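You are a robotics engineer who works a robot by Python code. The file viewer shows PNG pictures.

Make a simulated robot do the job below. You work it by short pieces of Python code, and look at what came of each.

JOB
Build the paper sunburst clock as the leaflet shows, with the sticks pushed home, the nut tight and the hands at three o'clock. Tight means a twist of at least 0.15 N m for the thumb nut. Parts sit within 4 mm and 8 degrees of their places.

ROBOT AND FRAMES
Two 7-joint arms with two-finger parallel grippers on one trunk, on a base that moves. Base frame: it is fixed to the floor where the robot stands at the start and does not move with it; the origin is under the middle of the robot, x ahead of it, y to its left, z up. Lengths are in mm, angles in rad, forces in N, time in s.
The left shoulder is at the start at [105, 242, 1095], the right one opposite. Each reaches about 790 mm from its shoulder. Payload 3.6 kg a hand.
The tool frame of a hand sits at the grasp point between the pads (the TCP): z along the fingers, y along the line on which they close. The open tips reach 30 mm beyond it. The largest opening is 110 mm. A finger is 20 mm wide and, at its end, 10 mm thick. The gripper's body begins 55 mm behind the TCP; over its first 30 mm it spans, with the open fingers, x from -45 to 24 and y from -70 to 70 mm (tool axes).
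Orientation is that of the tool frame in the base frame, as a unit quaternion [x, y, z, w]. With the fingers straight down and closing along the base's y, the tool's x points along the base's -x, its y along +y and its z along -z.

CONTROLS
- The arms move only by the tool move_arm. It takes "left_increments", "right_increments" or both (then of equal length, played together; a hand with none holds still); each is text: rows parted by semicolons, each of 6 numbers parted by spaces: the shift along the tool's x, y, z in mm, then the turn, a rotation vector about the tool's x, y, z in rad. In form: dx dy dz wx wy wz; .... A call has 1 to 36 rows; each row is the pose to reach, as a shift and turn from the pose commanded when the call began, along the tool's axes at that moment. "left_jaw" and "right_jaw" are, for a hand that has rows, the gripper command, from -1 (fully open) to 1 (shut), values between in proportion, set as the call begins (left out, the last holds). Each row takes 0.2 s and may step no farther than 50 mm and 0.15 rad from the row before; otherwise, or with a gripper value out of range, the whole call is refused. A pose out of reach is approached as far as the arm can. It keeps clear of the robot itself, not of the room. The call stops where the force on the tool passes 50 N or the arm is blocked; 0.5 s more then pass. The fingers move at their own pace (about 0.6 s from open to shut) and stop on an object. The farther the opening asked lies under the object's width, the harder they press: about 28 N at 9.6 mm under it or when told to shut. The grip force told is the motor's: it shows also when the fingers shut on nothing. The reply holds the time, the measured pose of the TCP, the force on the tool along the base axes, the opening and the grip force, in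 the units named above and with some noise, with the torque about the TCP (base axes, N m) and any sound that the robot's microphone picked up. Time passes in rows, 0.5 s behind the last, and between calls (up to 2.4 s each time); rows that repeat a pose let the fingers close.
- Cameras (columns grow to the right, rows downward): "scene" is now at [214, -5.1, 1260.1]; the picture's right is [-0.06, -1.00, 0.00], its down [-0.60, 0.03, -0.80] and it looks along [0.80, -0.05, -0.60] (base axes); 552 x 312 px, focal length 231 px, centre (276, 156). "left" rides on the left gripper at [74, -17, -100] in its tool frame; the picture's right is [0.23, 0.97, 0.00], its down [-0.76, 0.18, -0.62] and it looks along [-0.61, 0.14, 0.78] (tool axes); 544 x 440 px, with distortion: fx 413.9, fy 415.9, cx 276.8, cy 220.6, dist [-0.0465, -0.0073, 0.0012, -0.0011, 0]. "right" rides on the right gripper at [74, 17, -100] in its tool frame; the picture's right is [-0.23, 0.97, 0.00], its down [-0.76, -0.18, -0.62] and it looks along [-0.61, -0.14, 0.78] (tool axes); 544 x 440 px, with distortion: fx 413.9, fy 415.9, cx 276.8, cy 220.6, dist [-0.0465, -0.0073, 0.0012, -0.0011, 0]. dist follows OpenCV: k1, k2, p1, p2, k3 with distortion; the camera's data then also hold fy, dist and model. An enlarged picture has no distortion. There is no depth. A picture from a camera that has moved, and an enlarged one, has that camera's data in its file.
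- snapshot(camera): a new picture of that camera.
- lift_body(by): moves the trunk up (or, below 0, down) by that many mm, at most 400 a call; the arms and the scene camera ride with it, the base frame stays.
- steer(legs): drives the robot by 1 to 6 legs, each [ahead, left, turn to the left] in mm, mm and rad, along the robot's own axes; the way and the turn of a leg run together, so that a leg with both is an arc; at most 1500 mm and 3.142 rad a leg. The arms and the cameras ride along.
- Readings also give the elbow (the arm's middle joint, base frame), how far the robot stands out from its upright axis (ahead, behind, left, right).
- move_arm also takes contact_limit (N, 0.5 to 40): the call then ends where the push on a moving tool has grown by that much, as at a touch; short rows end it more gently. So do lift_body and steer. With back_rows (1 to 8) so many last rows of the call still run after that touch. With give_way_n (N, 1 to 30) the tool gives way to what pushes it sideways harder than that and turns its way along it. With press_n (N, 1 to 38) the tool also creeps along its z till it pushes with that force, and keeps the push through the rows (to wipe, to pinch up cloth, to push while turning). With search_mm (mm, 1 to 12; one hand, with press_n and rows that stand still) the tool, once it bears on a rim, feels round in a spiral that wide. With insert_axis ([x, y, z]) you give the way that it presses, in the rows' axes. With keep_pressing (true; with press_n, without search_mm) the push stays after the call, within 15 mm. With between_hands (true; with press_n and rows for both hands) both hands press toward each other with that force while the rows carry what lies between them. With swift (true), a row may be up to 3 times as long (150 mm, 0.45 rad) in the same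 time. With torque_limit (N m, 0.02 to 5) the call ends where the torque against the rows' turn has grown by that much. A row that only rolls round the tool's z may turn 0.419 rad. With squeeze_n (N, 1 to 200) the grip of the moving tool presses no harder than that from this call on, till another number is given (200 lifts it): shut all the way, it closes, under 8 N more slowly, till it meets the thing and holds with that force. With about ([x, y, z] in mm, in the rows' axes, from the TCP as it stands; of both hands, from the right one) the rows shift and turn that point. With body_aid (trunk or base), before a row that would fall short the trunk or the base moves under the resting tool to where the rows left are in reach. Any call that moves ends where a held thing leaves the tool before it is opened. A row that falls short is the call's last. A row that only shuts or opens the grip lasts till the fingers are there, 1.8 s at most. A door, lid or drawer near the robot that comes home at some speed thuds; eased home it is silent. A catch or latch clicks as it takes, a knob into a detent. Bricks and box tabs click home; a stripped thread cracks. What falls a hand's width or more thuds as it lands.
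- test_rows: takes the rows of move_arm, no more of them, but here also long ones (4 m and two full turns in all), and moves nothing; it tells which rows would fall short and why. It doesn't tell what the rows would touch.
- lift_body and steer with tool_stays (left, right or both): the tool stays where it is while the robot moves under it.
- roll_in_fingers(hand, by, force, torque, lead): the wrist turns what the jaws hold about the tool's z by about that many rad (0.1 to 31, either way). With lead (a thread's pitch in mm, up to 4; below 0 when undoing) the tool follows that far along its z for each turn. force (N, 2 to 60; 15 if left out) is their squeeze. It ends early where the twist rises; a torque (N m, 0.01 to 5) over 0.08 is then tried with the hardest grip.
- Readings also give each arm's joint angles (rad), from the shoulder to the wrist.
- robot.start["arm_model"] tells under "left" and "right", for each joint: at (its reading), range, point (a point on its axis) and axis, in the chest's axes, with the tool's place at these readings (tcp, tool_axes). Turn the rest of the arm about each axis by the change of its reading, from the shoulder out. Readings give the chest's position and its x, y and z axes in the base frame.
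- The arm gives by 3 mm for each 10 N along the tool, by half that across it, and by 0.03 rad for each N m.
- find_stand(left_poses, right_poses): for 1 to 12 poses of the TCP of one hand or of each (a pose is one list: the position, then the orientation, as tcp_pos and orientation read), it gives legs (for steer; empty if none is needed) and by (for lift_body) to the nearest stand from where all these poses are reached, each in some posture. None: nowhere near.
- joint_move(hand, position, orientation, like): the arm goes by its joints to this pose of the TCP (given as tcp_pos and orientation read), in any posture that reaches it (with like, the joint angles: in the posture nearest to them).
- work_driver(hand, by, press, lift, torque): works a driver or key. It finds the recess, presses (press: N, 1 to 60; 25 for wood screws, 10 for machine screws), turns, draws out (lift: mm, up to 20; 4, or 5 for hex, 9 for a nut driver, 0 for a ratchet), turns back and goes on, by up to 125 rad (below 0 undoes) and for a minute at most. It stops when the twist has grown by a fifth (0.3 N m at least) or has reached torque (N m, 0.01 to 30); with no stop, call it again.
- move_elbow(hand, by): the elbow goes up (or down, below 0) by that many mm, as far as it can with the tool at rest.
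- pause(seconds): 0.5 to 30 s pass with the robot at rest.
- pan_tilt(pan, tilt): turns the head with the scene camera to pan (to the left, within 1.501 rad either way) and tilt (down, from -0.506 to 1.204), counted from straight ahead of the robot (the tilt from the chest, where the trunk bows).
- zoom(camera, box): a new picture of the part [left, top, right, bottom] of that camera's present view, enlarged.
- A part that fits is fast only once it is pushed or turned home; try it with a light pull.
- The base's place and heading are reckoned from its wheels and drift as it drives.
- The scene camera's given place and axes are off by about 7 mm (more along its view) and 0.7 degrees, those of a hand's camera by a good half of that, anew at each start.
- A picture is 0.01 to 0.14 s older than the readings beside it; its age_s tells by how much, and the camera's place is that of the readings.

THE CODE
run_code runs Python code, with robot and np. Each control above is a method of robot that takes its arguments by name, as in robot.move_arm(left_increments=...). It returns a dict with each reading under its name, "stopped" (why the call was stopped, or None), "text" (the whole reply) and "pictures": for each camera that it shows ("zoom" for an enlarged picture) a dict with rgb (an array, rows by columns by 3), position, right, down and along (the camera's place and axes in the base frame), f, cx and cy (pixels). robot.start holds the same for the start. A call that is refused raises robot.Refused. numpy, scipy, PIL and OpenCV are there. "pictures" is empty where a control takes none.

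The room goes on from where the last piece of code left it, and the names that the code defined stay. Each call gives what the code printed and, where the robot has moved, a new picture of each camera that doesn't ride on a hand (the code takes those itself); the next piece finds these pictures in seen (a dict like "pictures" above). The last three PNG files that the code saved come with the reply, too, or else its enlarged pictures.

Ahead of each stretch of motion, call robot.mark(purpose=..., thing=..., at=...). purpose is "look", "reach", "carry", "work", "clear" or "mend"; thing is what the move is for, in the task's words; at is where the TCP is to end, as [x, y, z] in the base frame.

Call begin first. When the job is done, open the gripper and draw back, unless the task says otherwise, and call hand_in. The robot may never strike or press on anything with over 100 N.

Request:
begin()

```text
The code runs in /workdir/runs/start0.
time_s: 0.0
left_tcp_pos: [461.7, 352.6, 1110.1]
left_orientation: [-0.001, 1.0, 0.0, 0.0]
left_force: [0.1, 0.4, 0.8]
left_wrist_torque: [-0.02, -0.02, 0.0]
left_grip_width: 109.9
left_grasp_force: 0.1
left_joint angles: [2.644, 1.072, -1.977, 1.765, 2.861, -2.313, 1.522]
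left_elbow: [230.1, 503.1, 1215.8]
right_tcp_pos: [404.5, -74.1, 1151.5]
right_orientation: [0.001, 1.0, 0.0, 0.0]
right_force: [0.2, 0.7, -0.2]
right_wrist_torque: [0.01, 0.02, 0.02]
right_grip_width: 109.9
right_grasp_force: 0.1
right_joint angles: [2.519, 0.44, -1.592, 1.78, -1.602, 2.105, -2.48]
right_elbow: [326.9, -349.0, 1285.7]
trunk travel left (down, up): [-212.0, 551.0]
robot x, y, heading: [2.3, -0.5, -0.003]
stands out: [512.0, 270.0, 575.0, 405.0]
chest position: [86.6, 0.8, 1098.7]
chest axes: [[0.9714, 0.0, -0.2375], [0.0, 1.0, -0.0001], [0.2375, 0.0001, 0.9714]]
head pan, tilt: [-0.056, 0.641]
at 0 s; pictures: scene
```

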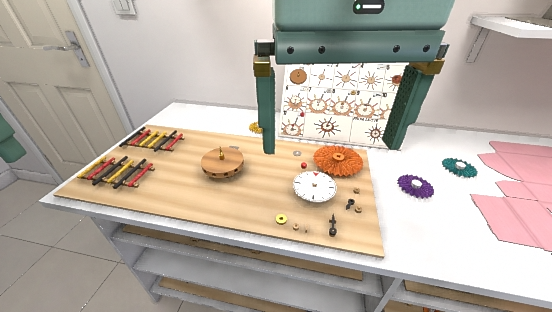

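```python
from PIL import Image
import cv2
print(robot.start.keys())
def save(p,name,scale=1):
    im=Image.fromarray(p['rgb'].astype(np.uint8))
    if scale!=1: im=im.resize((int(im.width*scale),int(im.height*scale)),Image.LANCZOS)
    im.save(name)
r=robot.zoom(camera='scene',box=[270,55,410,155]); 
print(r['text']); p=r['pictures']['zoom']; print({k:(v if k!='rgb' else v.shape) for k,v in p.items()})
save(p,'z1.png')
r=robot.snapshot(camera='right'); print(r['text']); save(r['pictures']['right'],'r.png',1.5)
r=robot.snapshot(camera='left'); print(r['text']); save(r['pictures']['left'],'l.png',1.5)
print(robot.start['arm_model'])
```

```text
dict_keys(['stopped', 'text', 'time_s', 'left_tcp_pos', 'left_orientation', 'left_force', 'left_wrist_torque', 'left_grip_width', 'left_grasp_force', 'left_joint angles', 'left_elbow', 'right_tcp_pos', 'right_orientation', 'right_force', 'right_wrist_torque', 'right_grip_width', 'right_grasp_force', 'right_joint angles', 'right_elbow', 'trunk travel left (down, up)', 'robot x, y, heading', 'stands out', 'chest position', 'chest axes', 'head pan, tilt', 'pictures', 'arm_model'])
3.12 times; it has an f, cx and cy of its own
{'position': array([ 214. ,   -5.1, 1260.1]), 'right': array([-5.660e-02, -9.984e-01,  2.000e-04]), 'down': array([-0.5976,  0.0337, -0.8011]), 'along': array([ 0.7998, -0.0454, -0.5985]), 'f': 720.5, 'cx': 76.3, 'cy': 315.1, 'age_s': 0.028, 'rgb': (312, 552, 3)}
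taken
taken
{'left': {'at': [2.64348, 1.07146, -1.97693, 1.76435, 2.8599, -2.31291, 1.52175], 'range': [[-1.15192, 2.96706], [-0.40143, 2.56563], [-2.56563, 2.56563], [0.03491, 2.51327], [-2.86234, 2.86234], [-2.86234, 2.86234], [-3.00197, 3.00197]], 'point': [[19.3, 173.5, 0.2], [19.3, 241.6, 0.2], [40.7, 323.7, 39.6], [111.9, 502.6, 146.7], [184.7, 469.9, 201.2], [316.8, 352.3, 285.3], [329.9, 352.3, 231.9]], 'axis': [[0.0, -1.0, -0.0001], [-0.8788, -0.0001, 0.4772], [-0.2285, -0.8779, -0.4209], [0.6418, 0.1892, -0.7431], [-0.6744, 0.6006, -0.4295], [-0.959, -0.044, 0.2798], [-0.2382, 0.0, 0.9712]], 'slides': [False, False, False, False, False, False, False], 'tcp': [362.0, 352.3, 100.8], 'tool_axes': [[-0.9712, -0.0018, -0.2381], [-0.0017, 1.0, -0.0004], [0.2382, 0.0, -0.9712]]}, 'right': {'at': [2.51834, 0.43912, -1.59244, 1.78024, -1.60204, 2.10557, -2.48081], 'range': [[-1.15192, 2.96706], [-0.40143, 2.56563], [-2.56563, 2.56563], [0.03491, 2.51327], [-2.86234, 2.86234], [-2.86234, 2.86234], [-3.00197, 3.00197]], 'point': [[19.3, -173.8, 0.1], [19.3, -241.8, 0.1], [68.7, -281.6, 68.9], [191.7, -348.1, 239.2], [222.2, -265.1, 278.1], [251.6, -74.4, 311.9], [264.6, -74.4, 258.5]], 'axis': [[0.0, -1.0, -0.0001], [0.8123, 0.0001, -0.5832], [0.5278, -0.4253, 0.7352], [-0.8068, 0.0195, 0.5905], [0.15, 0.9735, 0.1727], [-0.3979, 0.6836, -0.6119], [0.2372, 0.0002, -0.9715]], 'slides': [False, False, False, False, False, False, False], 'tcp': [296.7, -74.4, 127.3], 'tool_axes': [[-0.9715, -0.0003, -0.2372], [-0.0003, 1.0, 0.0001], [0.2372, 0.0002, -0.9715]]}}
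at 0 s; pictures: z1.png, r.png, l.png
```

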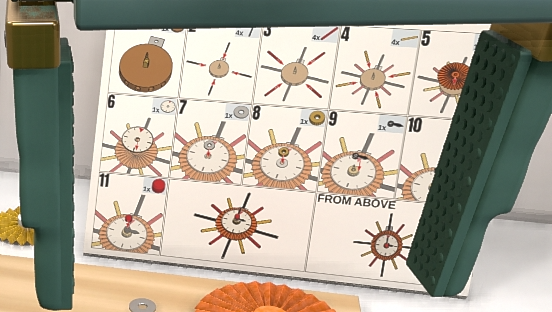

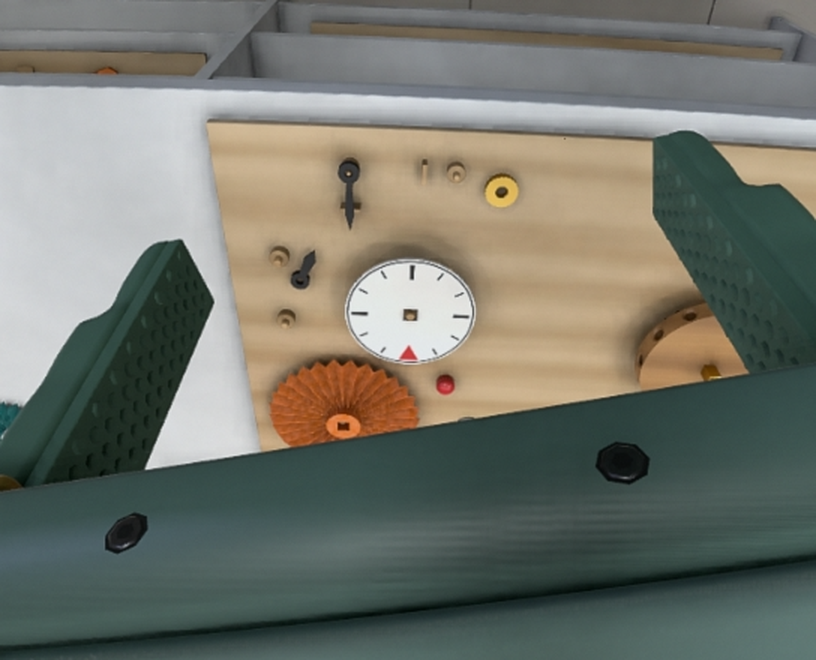

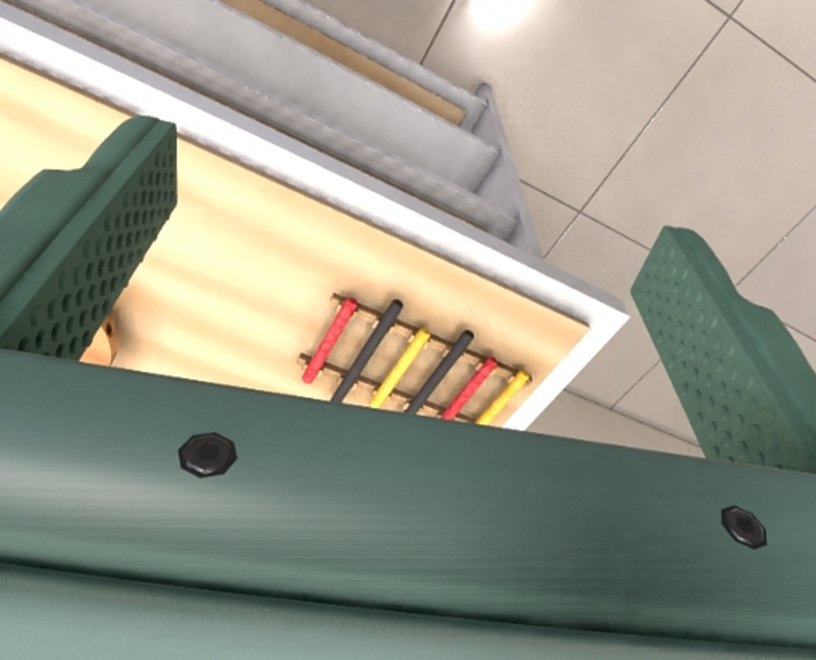

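```python
def zoom(cam,box,name,scale=2):
    r=robot.zoom(camera=cam,box=box); p=r['pictures']['zoom']; save(p,name,scale); return p
zoom('scene',[280,58,360,103],'z1.png')
zoom('scene',[330,58,410,103],'z2.png')
zoom('scene',[275,85,355,130],'z3.png')
```

```text
at 0 s; pictures: z1.png, z2.png, z3.png
```

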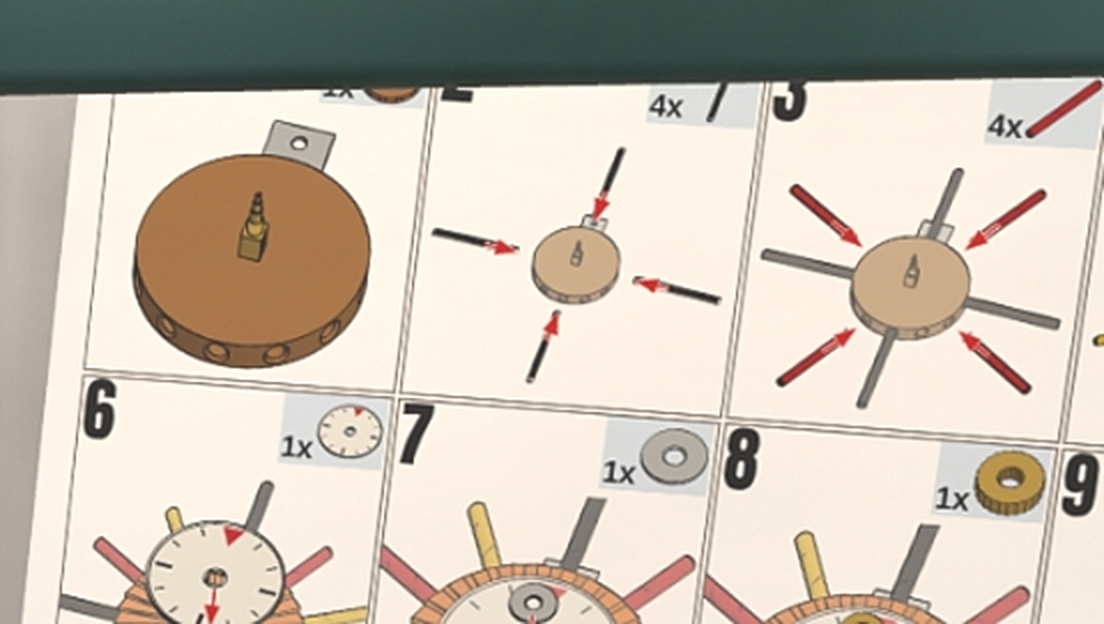

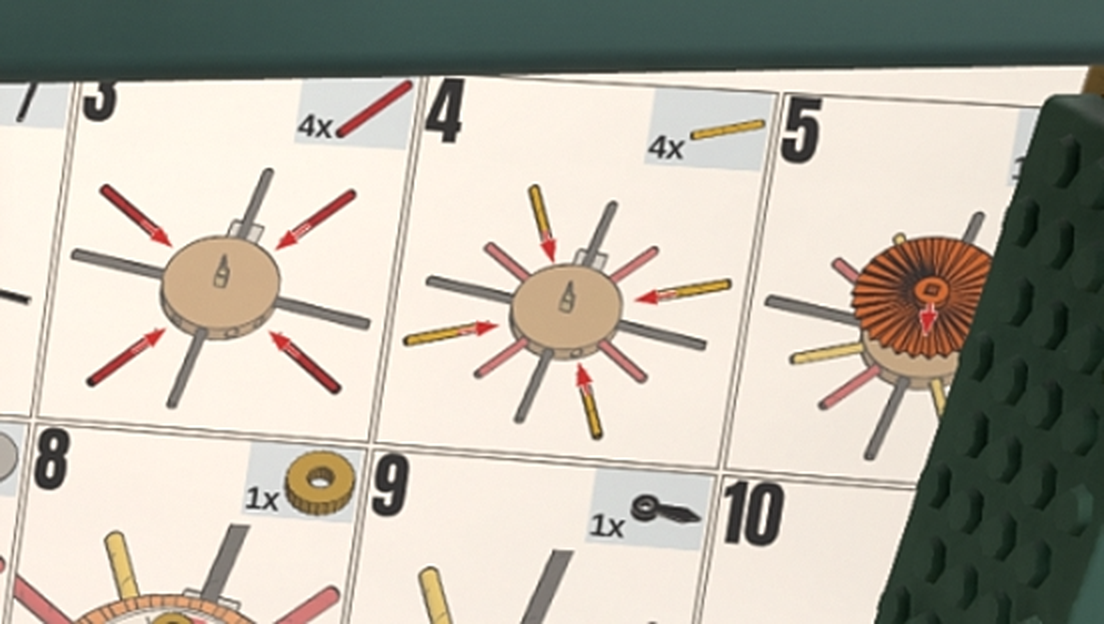

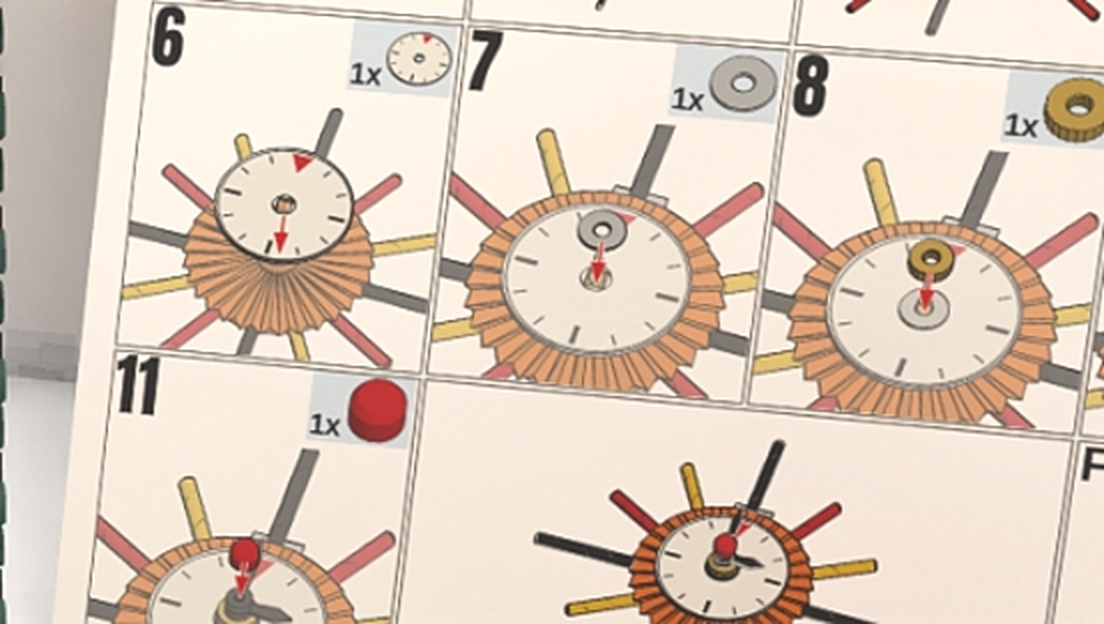

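```python
zoom('scene',[325,85,405,130],'z1.png')
zoom('scene',[270,108,350,153],'z2.png')
zoom('scene',[325,108,405,153],'z3.png')
```

```text
at 0 s; pictures: z1.png, z2.png, z3.png
```

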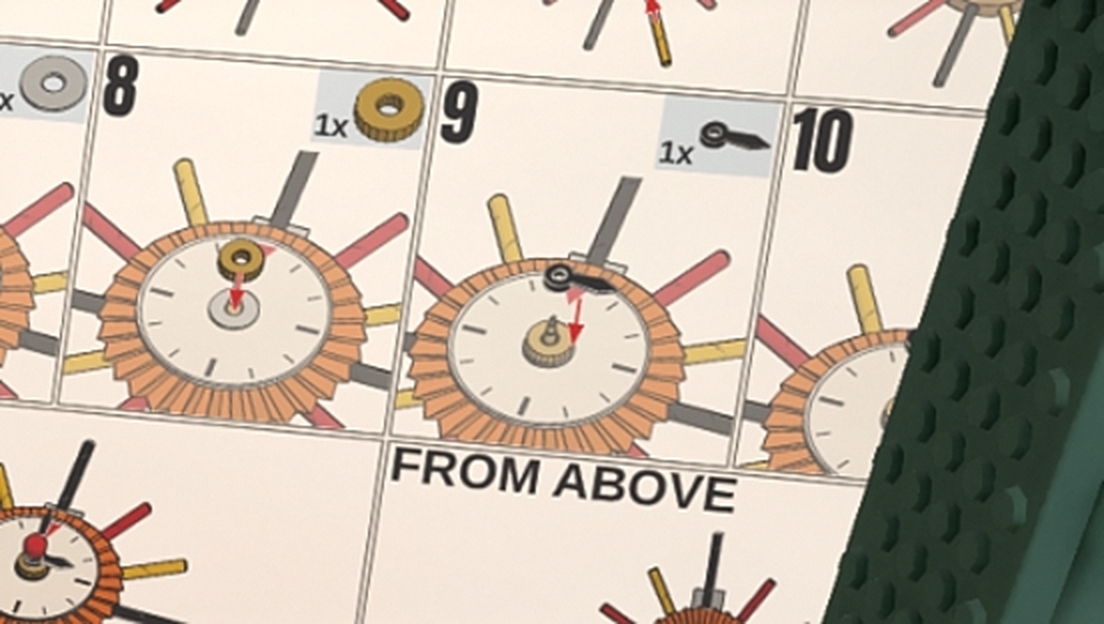

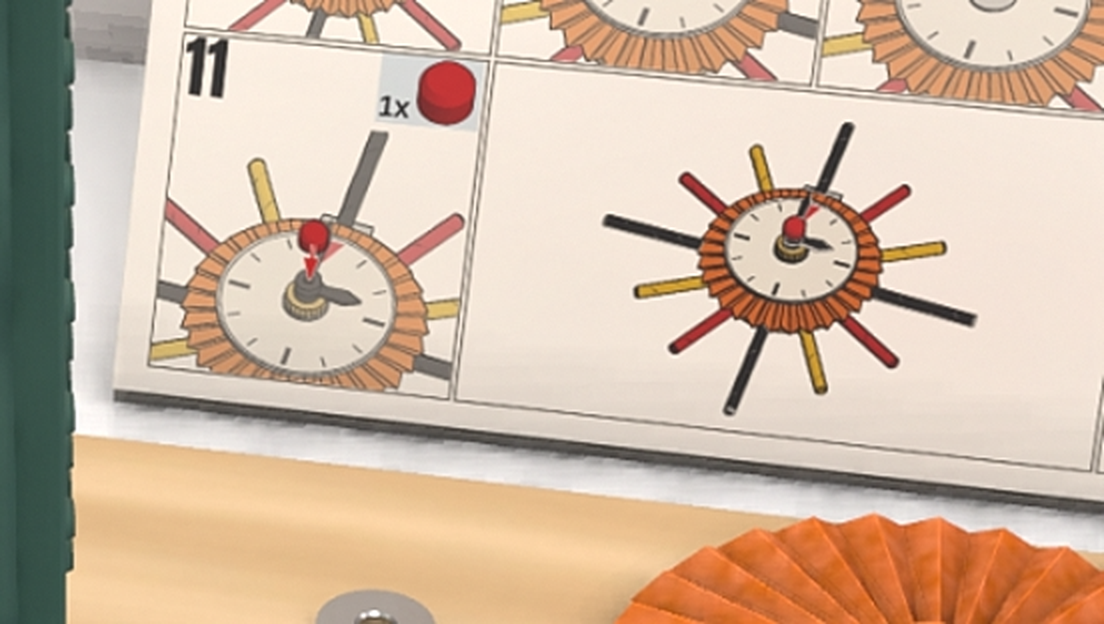

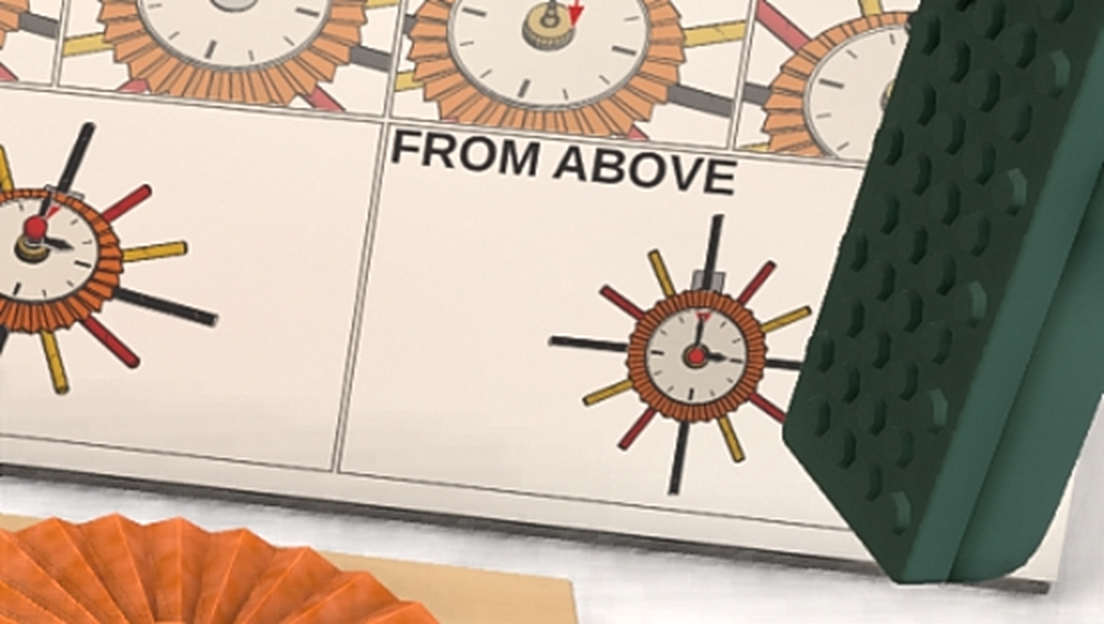

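```python
zoom('scene',[65,115,205,195],'z1.png')
zoom('scene',[180,135,270,186],'z2.png')
zoom('scene',[240,138,420,240],'z3.png')
```

```text
at 0 s; pictures: z1.png, z2.png, z3.png
```

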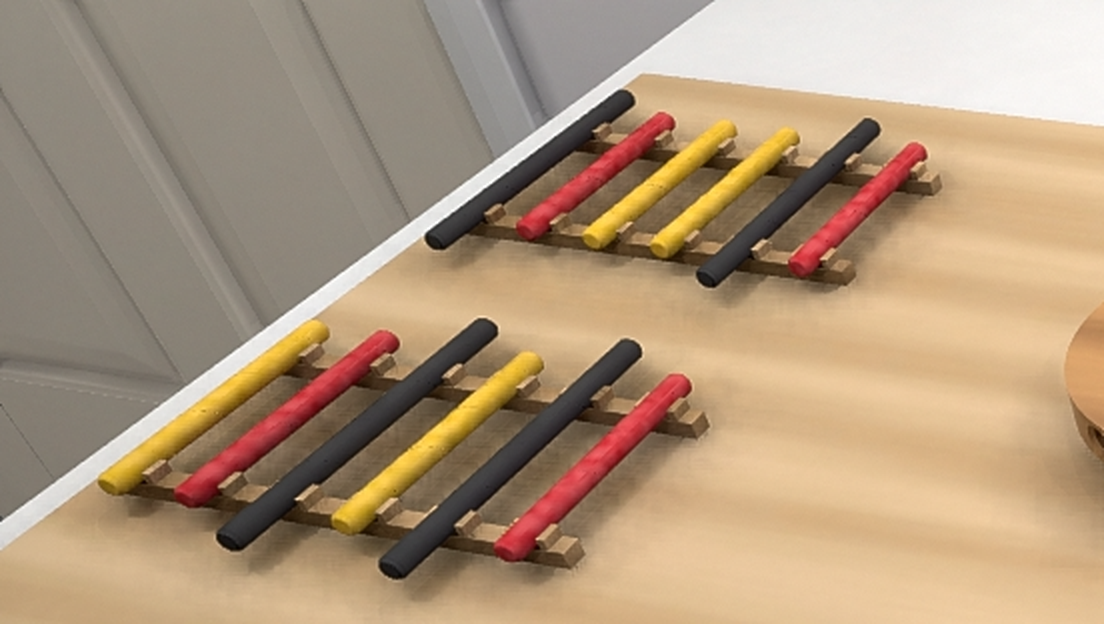

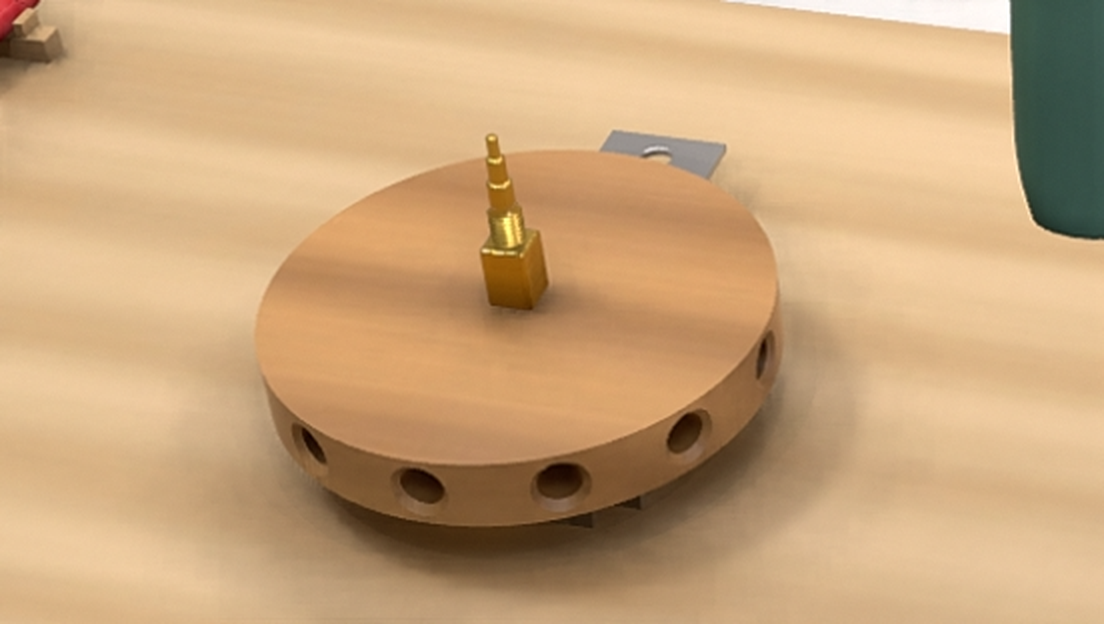

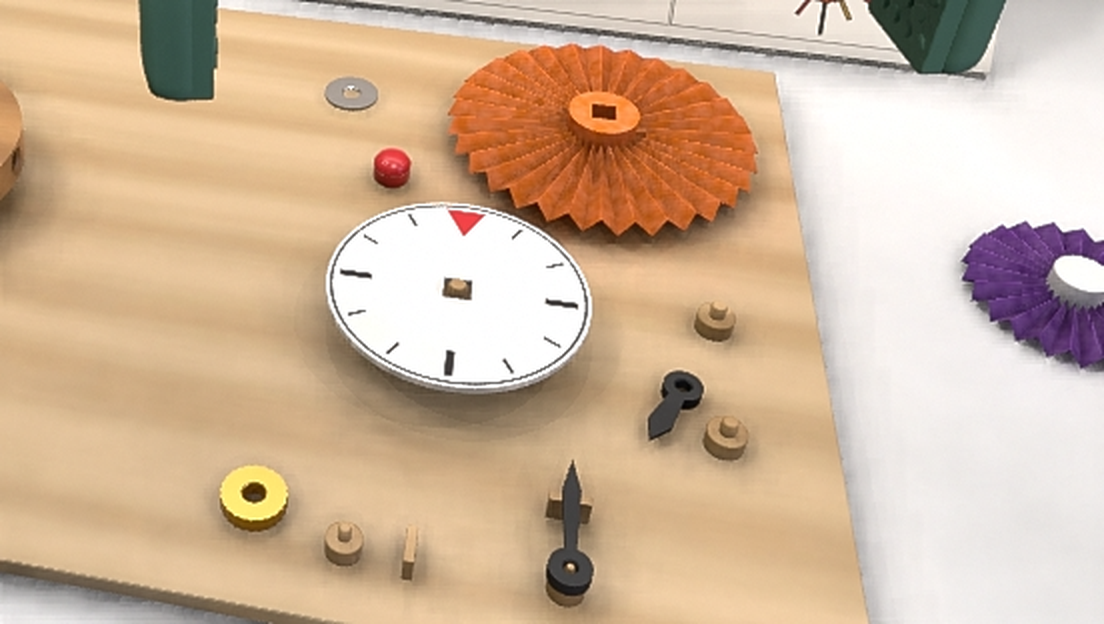

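```python
Z={}
Z['s_hands']=zoom('scene',[310,190,400,241],'z1.png')
Z['s_nut']=zoom('scene',[255,195,345,246],'z2.png')
Z['s_wash']=zoom('scene',[280,138,370,189],'z3.png')
```

```text
at 0 s; pictures: z1.png, z2.png, z3.png
```

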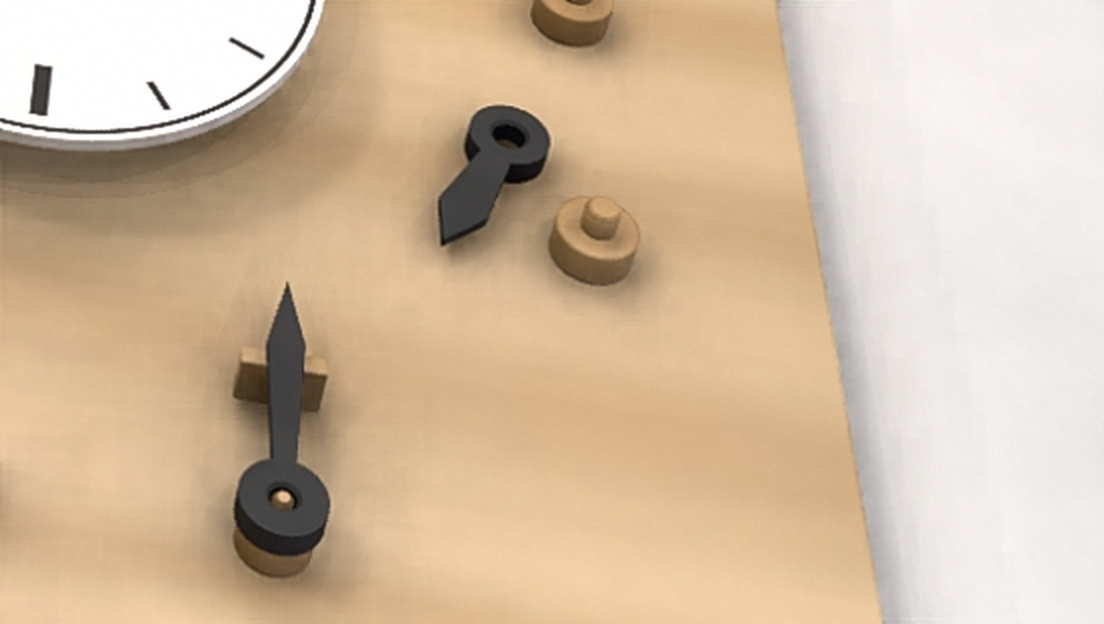

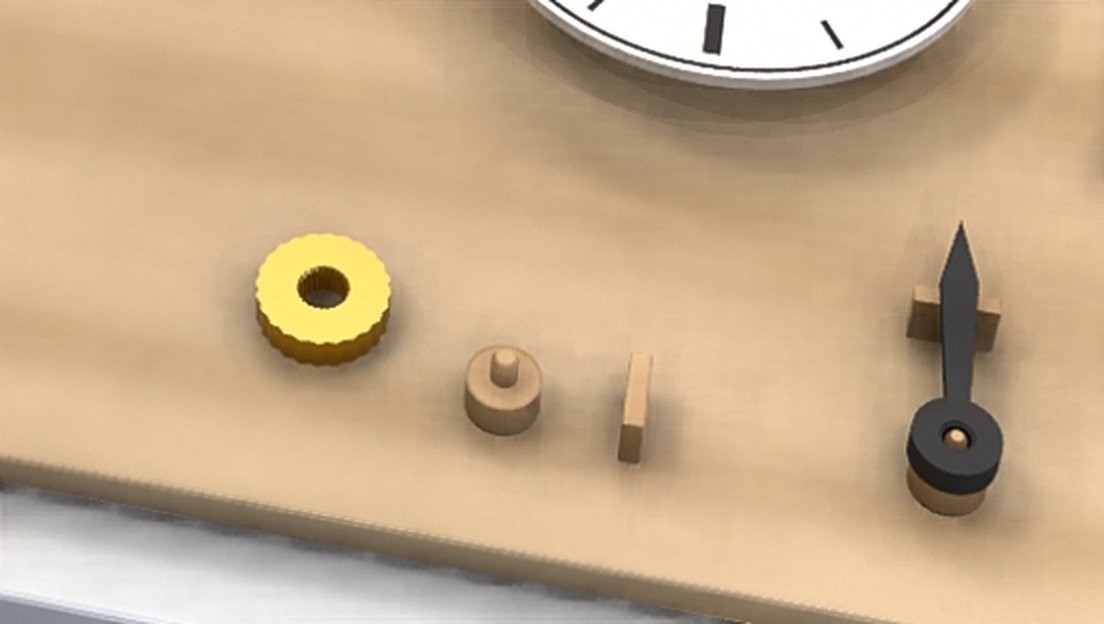

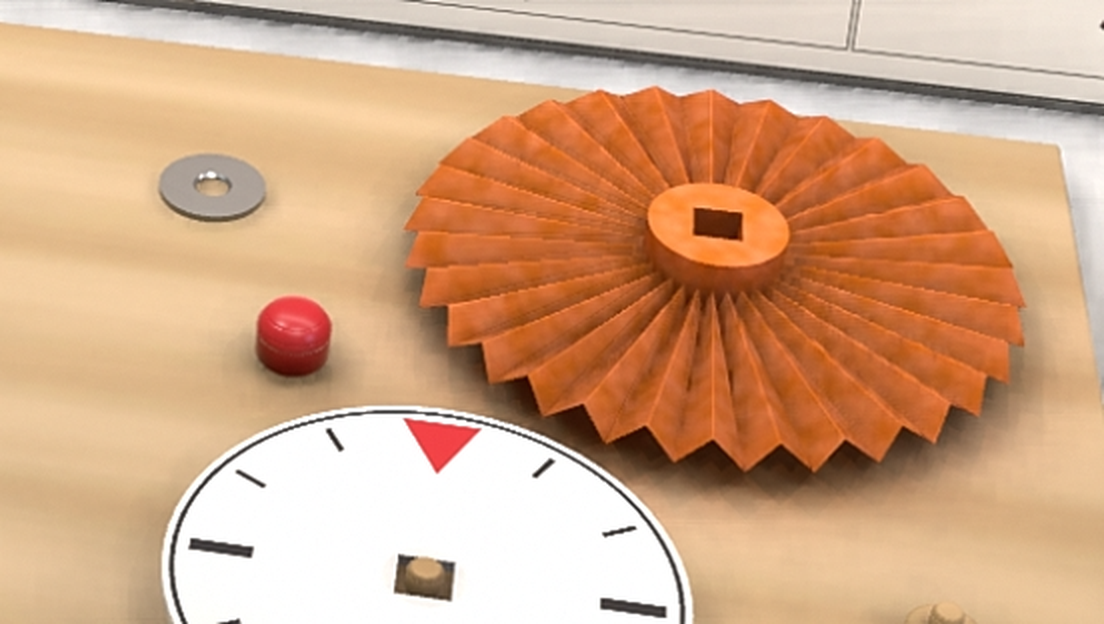

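```python
Z['r_hands']=zoom('right',[160,90,290,220],'z1.png')
Z['r_nut']=zoom('right',[260,80,360,160],'z2.png')
Z['r_dial']=zoom('right',[170,165,340,305],'z3.png')
for k in Z: print(k,{a:(b if a!='rgb' else b.shape) for a,b in Z[k].items()})
```

```text
s_hands {'position': array([ 214. ,   -5.1, 1260.1]), 'right': array([-5.660e-02, -9.984e-01,  2.000e-04]), 'down': array([-0.5976,  0.0337, -0.8011]), 'along': array([ 0.7998, -0.0454, -0.5985]), 'f': 1412.7, 'cx': -207.3, 'cy': -208.0, 'age_s': 0.028, 'rgb': (312, 552, 3)}
s_nut {'position': array([ 214. ,   -5.1, 1260.1]), 'right': array([-5.660e-02, -9.984e-01,  2.000e-04]), 'down': array([-0.5976,  0.0337, -0.8011]), 'along': array([ 0.7998, -0.0454, -0.5985]), 'f': 1412.7, 'cx': 129.2, 'cy': -238.6, 'age_s': 0.028, 'rgb': (312, 552, 3)}
s_wash {'position': array([ 214. ,   -5.1, 1260.1]), 'right': array([-5.660e-02, -9.984e-01,  2.000e-04]), 'down': array([-0.5976,  0.0337, -0.8011]), 'along': array([ 0.7998, -0.0454, -0.5985]), 'f': 1412.7, 'cx': -23.8, 'cy': 110.1, 'age_s': 0.028, 'rgb': (312, 552, 3)}
r_hands {'position': array([ 330.5,  -57.4, 1252.9]), 'right': array([ 2.266e-01,  9.740e-01, -6.000e-04]), 'down': array([ 0.7614, -0.1767,  0.6236]), 'along': array([ 0.6073, -0.1417, -0.7817]), 'f': 1399.2, 'cx': 448.5, 'cy': 443.5, 'age_s': 0.033, 'rgb': (442, 544, 3)}
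r_nut {'position': array([ 330.5,  -57.4, 1252.9]), 'right': array([ 2.266e-01,  9.740e-01, -6.000e-04]), 'down': array([ 0.7614, -0.1767,  0.6236]), 'along': array([ 0.6073, -0.1417, -0.7817]), 'f': 2232.4, 'cx': 90.7, 'cy': 764.5, 'age_s': 0.033, 'rgb': (442, 544, 3)}
r_dial {'position': array([ 330.5,  -57.4, 1252.9]), 'right': array([ 2.266e-01,  9.740e-01, -6.000e-04]), 'down': array([ 0.7614, -0.1767,  0.6236]), 'along': array([ 0.6073, -0.1417, -0.7817]), 'f': 1306.5, 'cx': 340.9, 'cy': 175.5, 'age_s': 0.033, 'rgb': (442, 544, 3)}
at 0 s; pictures: z1.png, z2.png, z3.png
```

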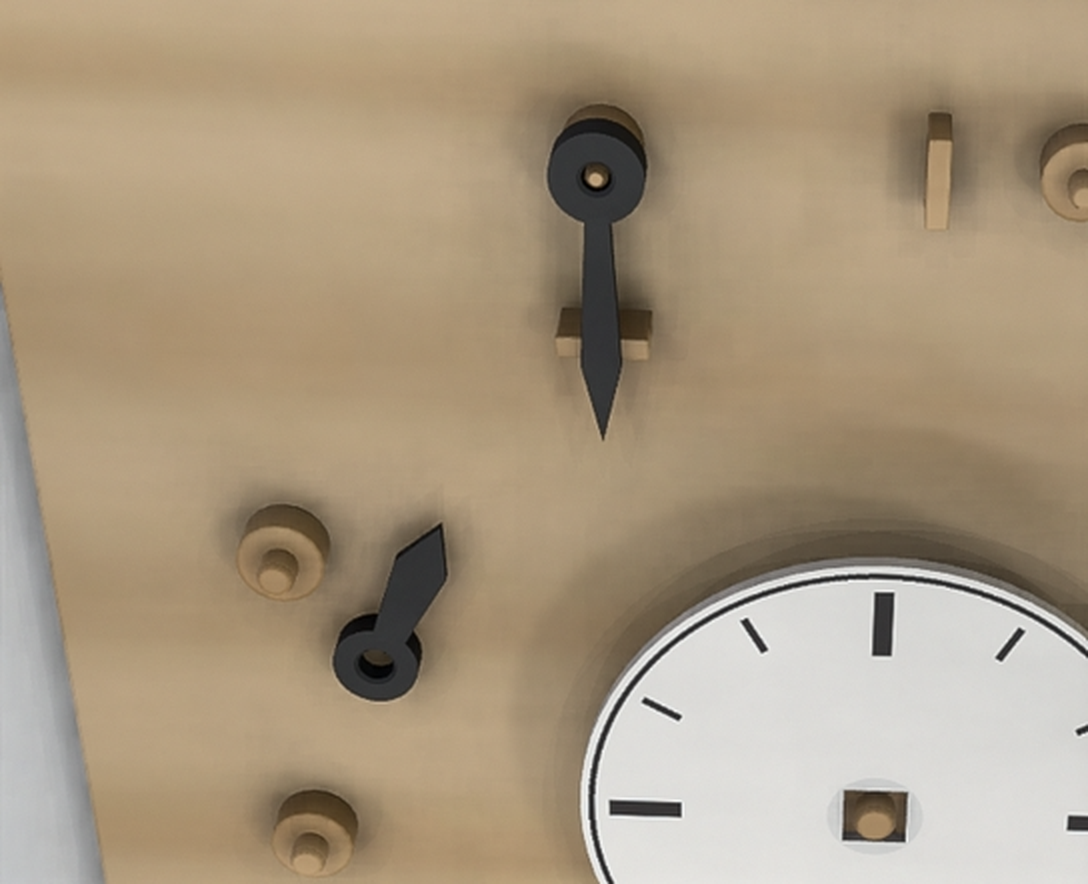

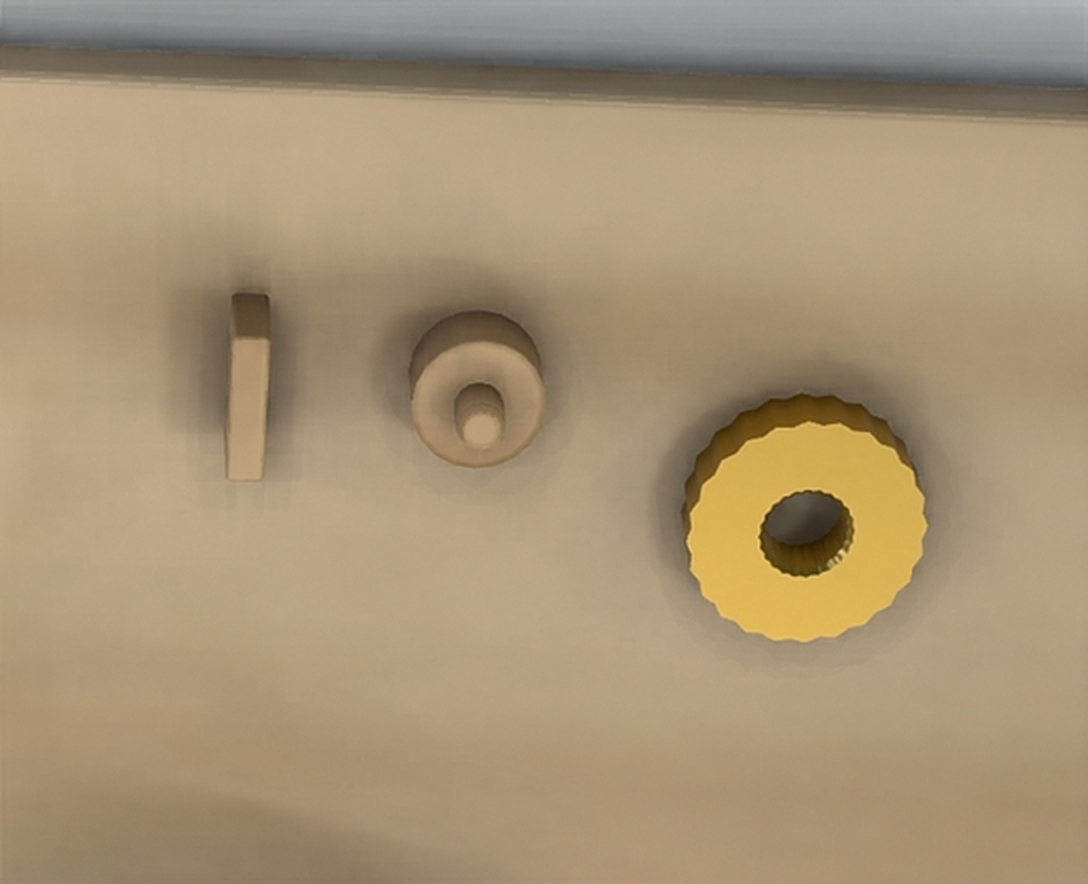

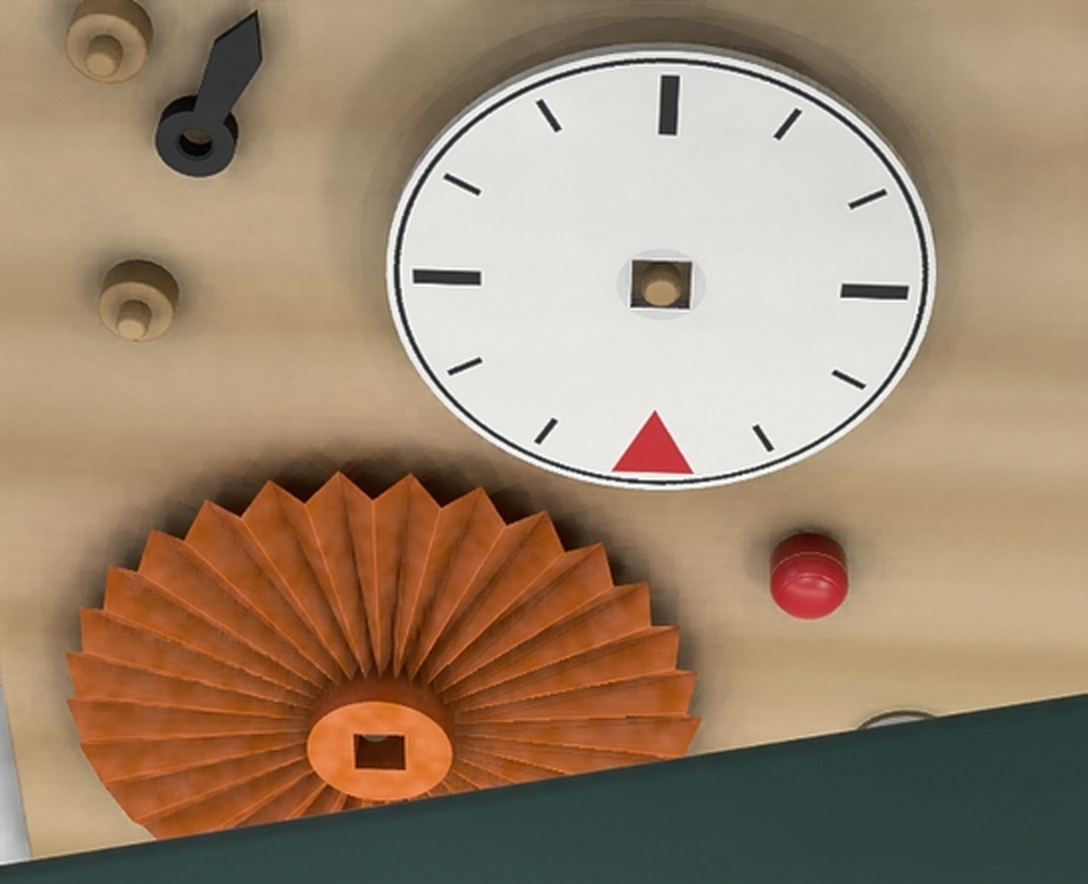

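```python
from scipy.spatial.transform import Rotation as Rot
from scipy.optimize import least_squares
np.set_printoptions(precision=2,suppress=True,linewidth=160)
def ray(p,u,v,s=2):
    # u,v in picture saved at scale s
    u=(u+0.5)/s-0.5; v=(v+0.5)/s-0.5
    if 'dist' in p and p['dist'] is not None:
        K=np.array([[p['f'],0,p['cx']],[0,p.get('fy',p['f']),p['cy']],[0,0,1]])
        x,y=cv2.undistortPoints(np.array([[[u,v]]],float),K,np.array(p['dist'],float))[0,0]
    else:
        x=(u-p['cx'])/p['f']; y=(v-p['cy'])/p['f']
    d=np.array(p['along'])+x*np.array(p['right'])+y*np.array(p['down'])
    return np.array(p['position'],float),d/np.linalg.norm(d)
def onz(p,u,v,z,s=2):
    o,d=ray(p,u,v,s); return o+d*(z-o[2])/d[2]
def tri(rays):
    A=np.zeros((3,3));b=np.zeros(3)
    for o,d in rays:
        M=np.eye(3)-np.outer(d,d);A+=M;b+=M@o
    X=np.linalg.solve(A,b)
    return X,[round(float(np.linalg.norm(np.cross(X-o,d))),2) for o,d in rays]
def proj(p,X,s=2):
    X=np.atleast_2d(X)-np.array(p['position']); z=X@np.array(p['along']); x=X@np.array(p['right'])/z; y=X@np.array(p['down'])/z
    if 'dist' in p and p['dist'] is not None:
        k1,k2,p1,p2,k3=p['dist']; r2=x*x+y*y; f=1+k1*r2+k2*r2*r2+k3*r2**3
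        x,y=x*f+2*p1*x*y+p2*(r2+2*x*x), y*f+p1*(r2+2*y*y)+2*p2*x*y
    u=x*p['f']+p['cx']; v=y*p.get('fy',p['f'])+p['cy']
    return np.stack([(u+0.5)*s-0.5,(v+0.5)*s-0.5],-1)
for n,a,b in [('minpeg',('s_hands',283,497),('r_hands',596,178)),('mintip',('s_hands',288,282),('r_hands',603,440)),('hourtip',('s_hands',442,243),('r_hands',442,524)),
  ('hourhole',('s_hands',508,133),('r_hands',377,665)),('nut',('s_nut',323,287),('r_nut',807,533)),('peg',('s_nut',504,357),('r_nut',483,430)),('ros',('s_wash',717,224),('r_dial',380,751)),('dialtri',('s_wash',438,472),('r_dial',655,411)),('dialc',('s_wash',425,578),('r_dial',661,284))]:
    print(n,*tri([ray(Z[a[0]],a[1],a[2]),ray(Z[b[0]],b[1],b[2])]))
print(robot.start['pictures'].keys())
r=robot.snapshot(camera='right'); print({a:(b if a!='rgb' else b.shape) for a,b in r['pictures']['right'].items()})
```

```text
minpeg [ 500.59 -143.15  844.68] [2.07, 2.07]
mintip [ 543.02 -154.45  848.68] [2.13, 2.13]
hourtip [ 554.97 -187.35  843.32] [1.8, 1.8]
hourhole [ 576.25 -205.71  849.02] [1.81, 1.81]
nut [545.72 -38.87 833.42] [3.28, 3.28]
peg [523.76 -69.1  840.16] [2.9, 2.9]
ros [ 711.94 -208.37  878.56] [2.71, 2.71]
dialtri [ 643.83 -132.88  868.13] [2.98, 2.98]
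dialc [ 617.76 -125.58  863.45] [2.92, 2.92]
dict_keys(['scene', 'right', 'left'])
{'position': array([ 330.5,  -57.4, 1252.9]), 'right': array([ 0.23,  0.97, -0.  ]), 'down': array([ 0.76, -0.18,  0.62]), 'along': array([ 0.61, -0.14, -0.78]), 'f': 413.9, 'cx': 276.8, 'cy': 220.6, 'fy': 415.9, 'dist': array([-0.05, -0.01,  0.  , -0.  ,  0.  ]), 'model': 'radial', 'age_s': 0.033, 'rgb': (440, 544, 3)}
at 0 s; pictures: none, as the robot has not moved
```

```python
Z['s_hub']=zoom('scene',[178,135,268,186],'z2.png')
im=np.array(Image.open('z2.png')).astype(float); c=im[420:600,330:800]; c=np.clip((c/255)**0.55*255,0,255)
Image.fromarray(c.astype(np.uint8)).resize((1175,450),Image.BICUBIC).save('z2.png')
Z['r_hub']=zoom('right',[410,170,520,270],'z1.png')
Z['s_all']=zoom('scene',[0,90,400,312],'z3.png')
```

```text
at 0 s; pictures: z2.png, z1.png, z3.png
```

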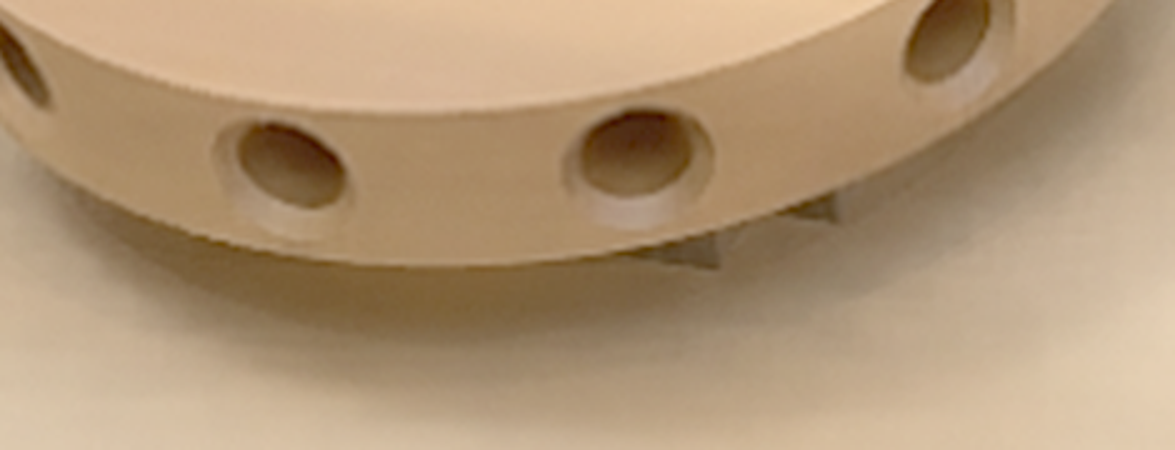

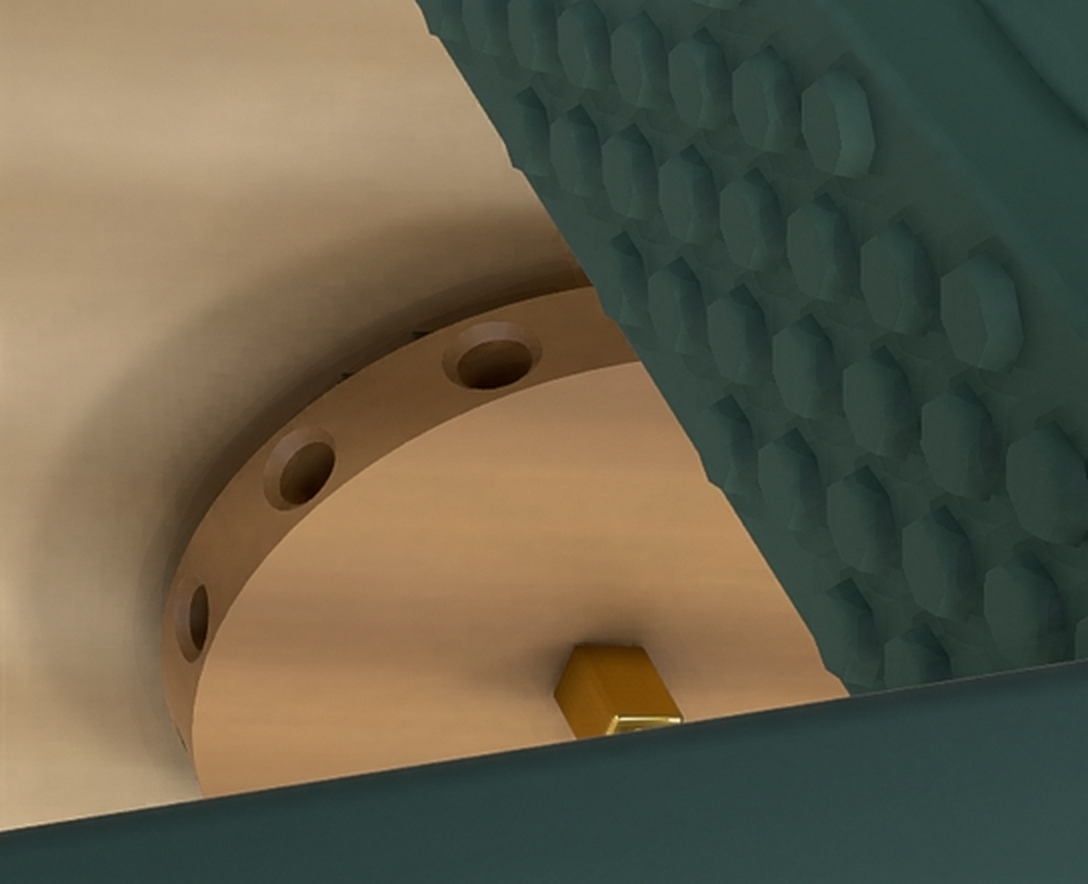

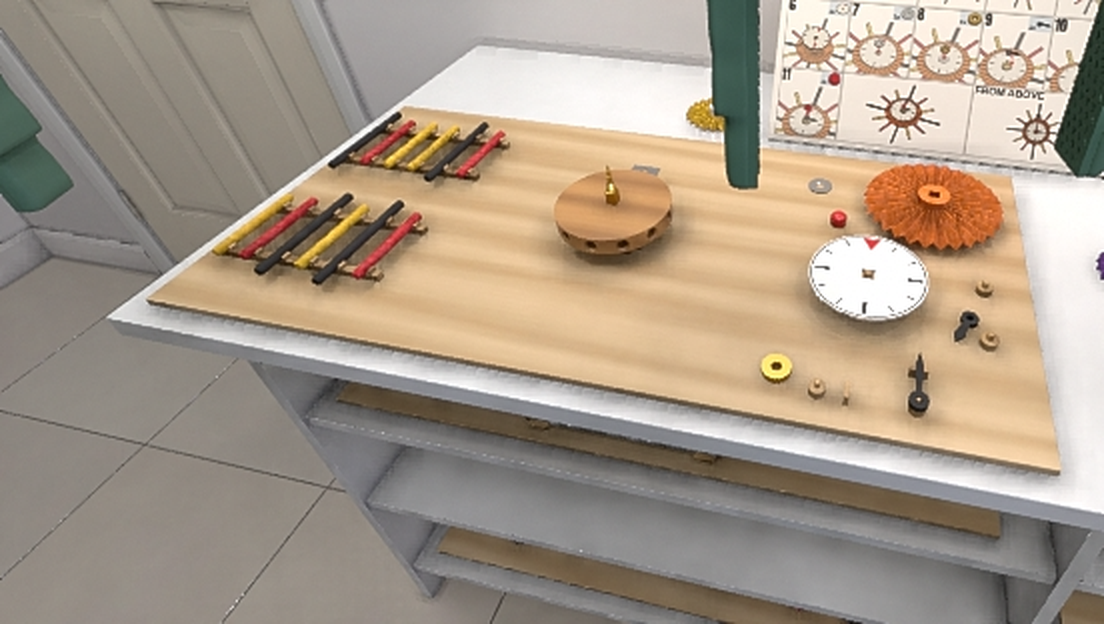

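```python
S=Z['s_all']
for n,a,b in [('hole5',(560,484),(492,360)),('hole4',(687,435),(300,468)),('hole3',(765,357),(196,622))]:
    print(n,*tri([ray(Z['s_hub'],*a),ray(Z['r_hub'],*b)]))
for z in (825,835):
    c=[onz(S,*q,z) for q in [(148,300),(1059,467),(1011,176),(404,106)]]
    print(z,np.array(c)); d=c[0]-c[1]; print(np.degrees(np.arctan2(d[1],d[0]))-90,np.linalg.norm(d))
    print('table edge',onz(S,110,320,z-6),onz(S,1100,509,z-6))
    print('hub',onz(Z['s_hub'],516,296,z+40), 'leg foot',onz(S,432,598,0))
    print('sticks',[onz(S,*q,z+15) for q in [(215,251),(290,198),(360,275),(417,216),(333,163),(398,116),(461,174),(502,135)]])
AM=robot.start['arm_model']
def fk(hand,q,chest):
    m=AM[hand]; R=np.eye(3); t=np.zeros(3); pts=[]
    for i in range(7):
        a=np.array(m['axis'][i]); a=a/np.linalg.norm(a); p=np.array(m['point'][i])
        pts.append(R@p+t)
        Ri=Rot.from_rotvec(a*(q[i]-m['at'][i])).as_matrix()
        t=t+R@(p-Ri@p); R=R@Ri
    C=np.array(chest[1]).T; c=np.array(chest[0])
    return C@(R@np.array(m['tcp'])+t)+c, C@R@np.array(m['tool_axes']).T, np.array(pts)@C.T+c
ch=(robot.start['chest position'],robot.start['chest axes'])
for h in ('left','right'):
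    print(fk(h,robot.start[h+'_joint angles'],ch))
```

```text
hole5 [694.6  105.09 838.07] [7.19, 7.19]
hole4 [705.9   77.26 841.57] [7.38, 7.38]
hole3 [732.63  61.66 842.26] [7.09, 7.09]
825 [[ 662.67  543.16  825.  ]
 [ 453.07 -234.15  825.  ]
 [ 814.23 -334.41  825.  ]
 [1028.72  450.54  825.  ]]
-15.090620382381758 805.0657661144035
table edge [644.79 567.55 819.  ] [ 424.43 -252.48  819.  ]
hub [736.11 122.66 865.  ] leg foot [726.77 556.72   0.  ]
sticks [array([712.07, 505.52, 840.  ]), array([796.97, 478.18, 840.  ]), array([669.44, 348.13, 840.  ]), array([757.07, 327.98, 840.  ]), array([864.56, 464.23, 840.  ]), array([973.46, 432.12, 840.  ]), array([833.04, 306.54, 840.  ]), array([917.27, 282.58, 840.  ])]
835 [[ 652.36  530.56  835.  ]
 [ 447.58 -228.88  835.  ]
 [ 800.43 -326.85  835.  ]
 [1009.99  440.07  835.  ]]
-15.090620382381772 786.5627606877337
table edge [635.03 554.57 829.  ] [ 419.66 -246.87  829.  ]
hub [722.89 119.43 875.  ] leg foot [726.77 556.72   0.  ]
sticks [array([700.21, 493.36, 850.  ]), array([783.1 , 466.68, 850.  ]), array([658.6 , 339.72, 850.  ]), array([744.15, 320.05, 850.  ]), array([849.07, 453.06, 850.  ]), array([955.38, 421.71, 850.  ]), array([818.31, 299.12, 850.  ]), array([900.53, 275.73, 850.  ])]
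(array([ 461.91,  353.01, 1110.66]), array([[-1., -0.,  0.],
       [-0.,  1., -0.],
       [-0., -0., -1.]]), array([[ 105.4 ,  174.3 , 1094.29],
       [ 105.4 ,  242.4 , 1094.29],
       [ 135.49,  324.53, 1127.45],
       [ 229.98,  503.51, 1214.54],
       [ 313.63,  470.8 , 1250.22],
       [ 461.89,  353.19, 1300.61],
       [ 461.91,  353.14, 1245.63]]))
(array([ 405.19,  -73.69, 1152.34]), array([[-1.,  0.,  0.],
       [ 0.,  1.,  0.],
       [-0.,  0., -1.]]), array([[ 105.37, -173.  , 1094.23],
       [ 105.37, -241.  , 1094.24],
       [ 169.64, -280.87, 1149.36],
       [ 329.42, -347.54, 1285.66],
       [ 368.31, -264.59, 1316.32],
       [ 404.99,  -73.93, 1342.37],
       [ 405.  ,  -73.86, 1287.41]]))
at 0 s; pictures: none, as the robot has not moved
```

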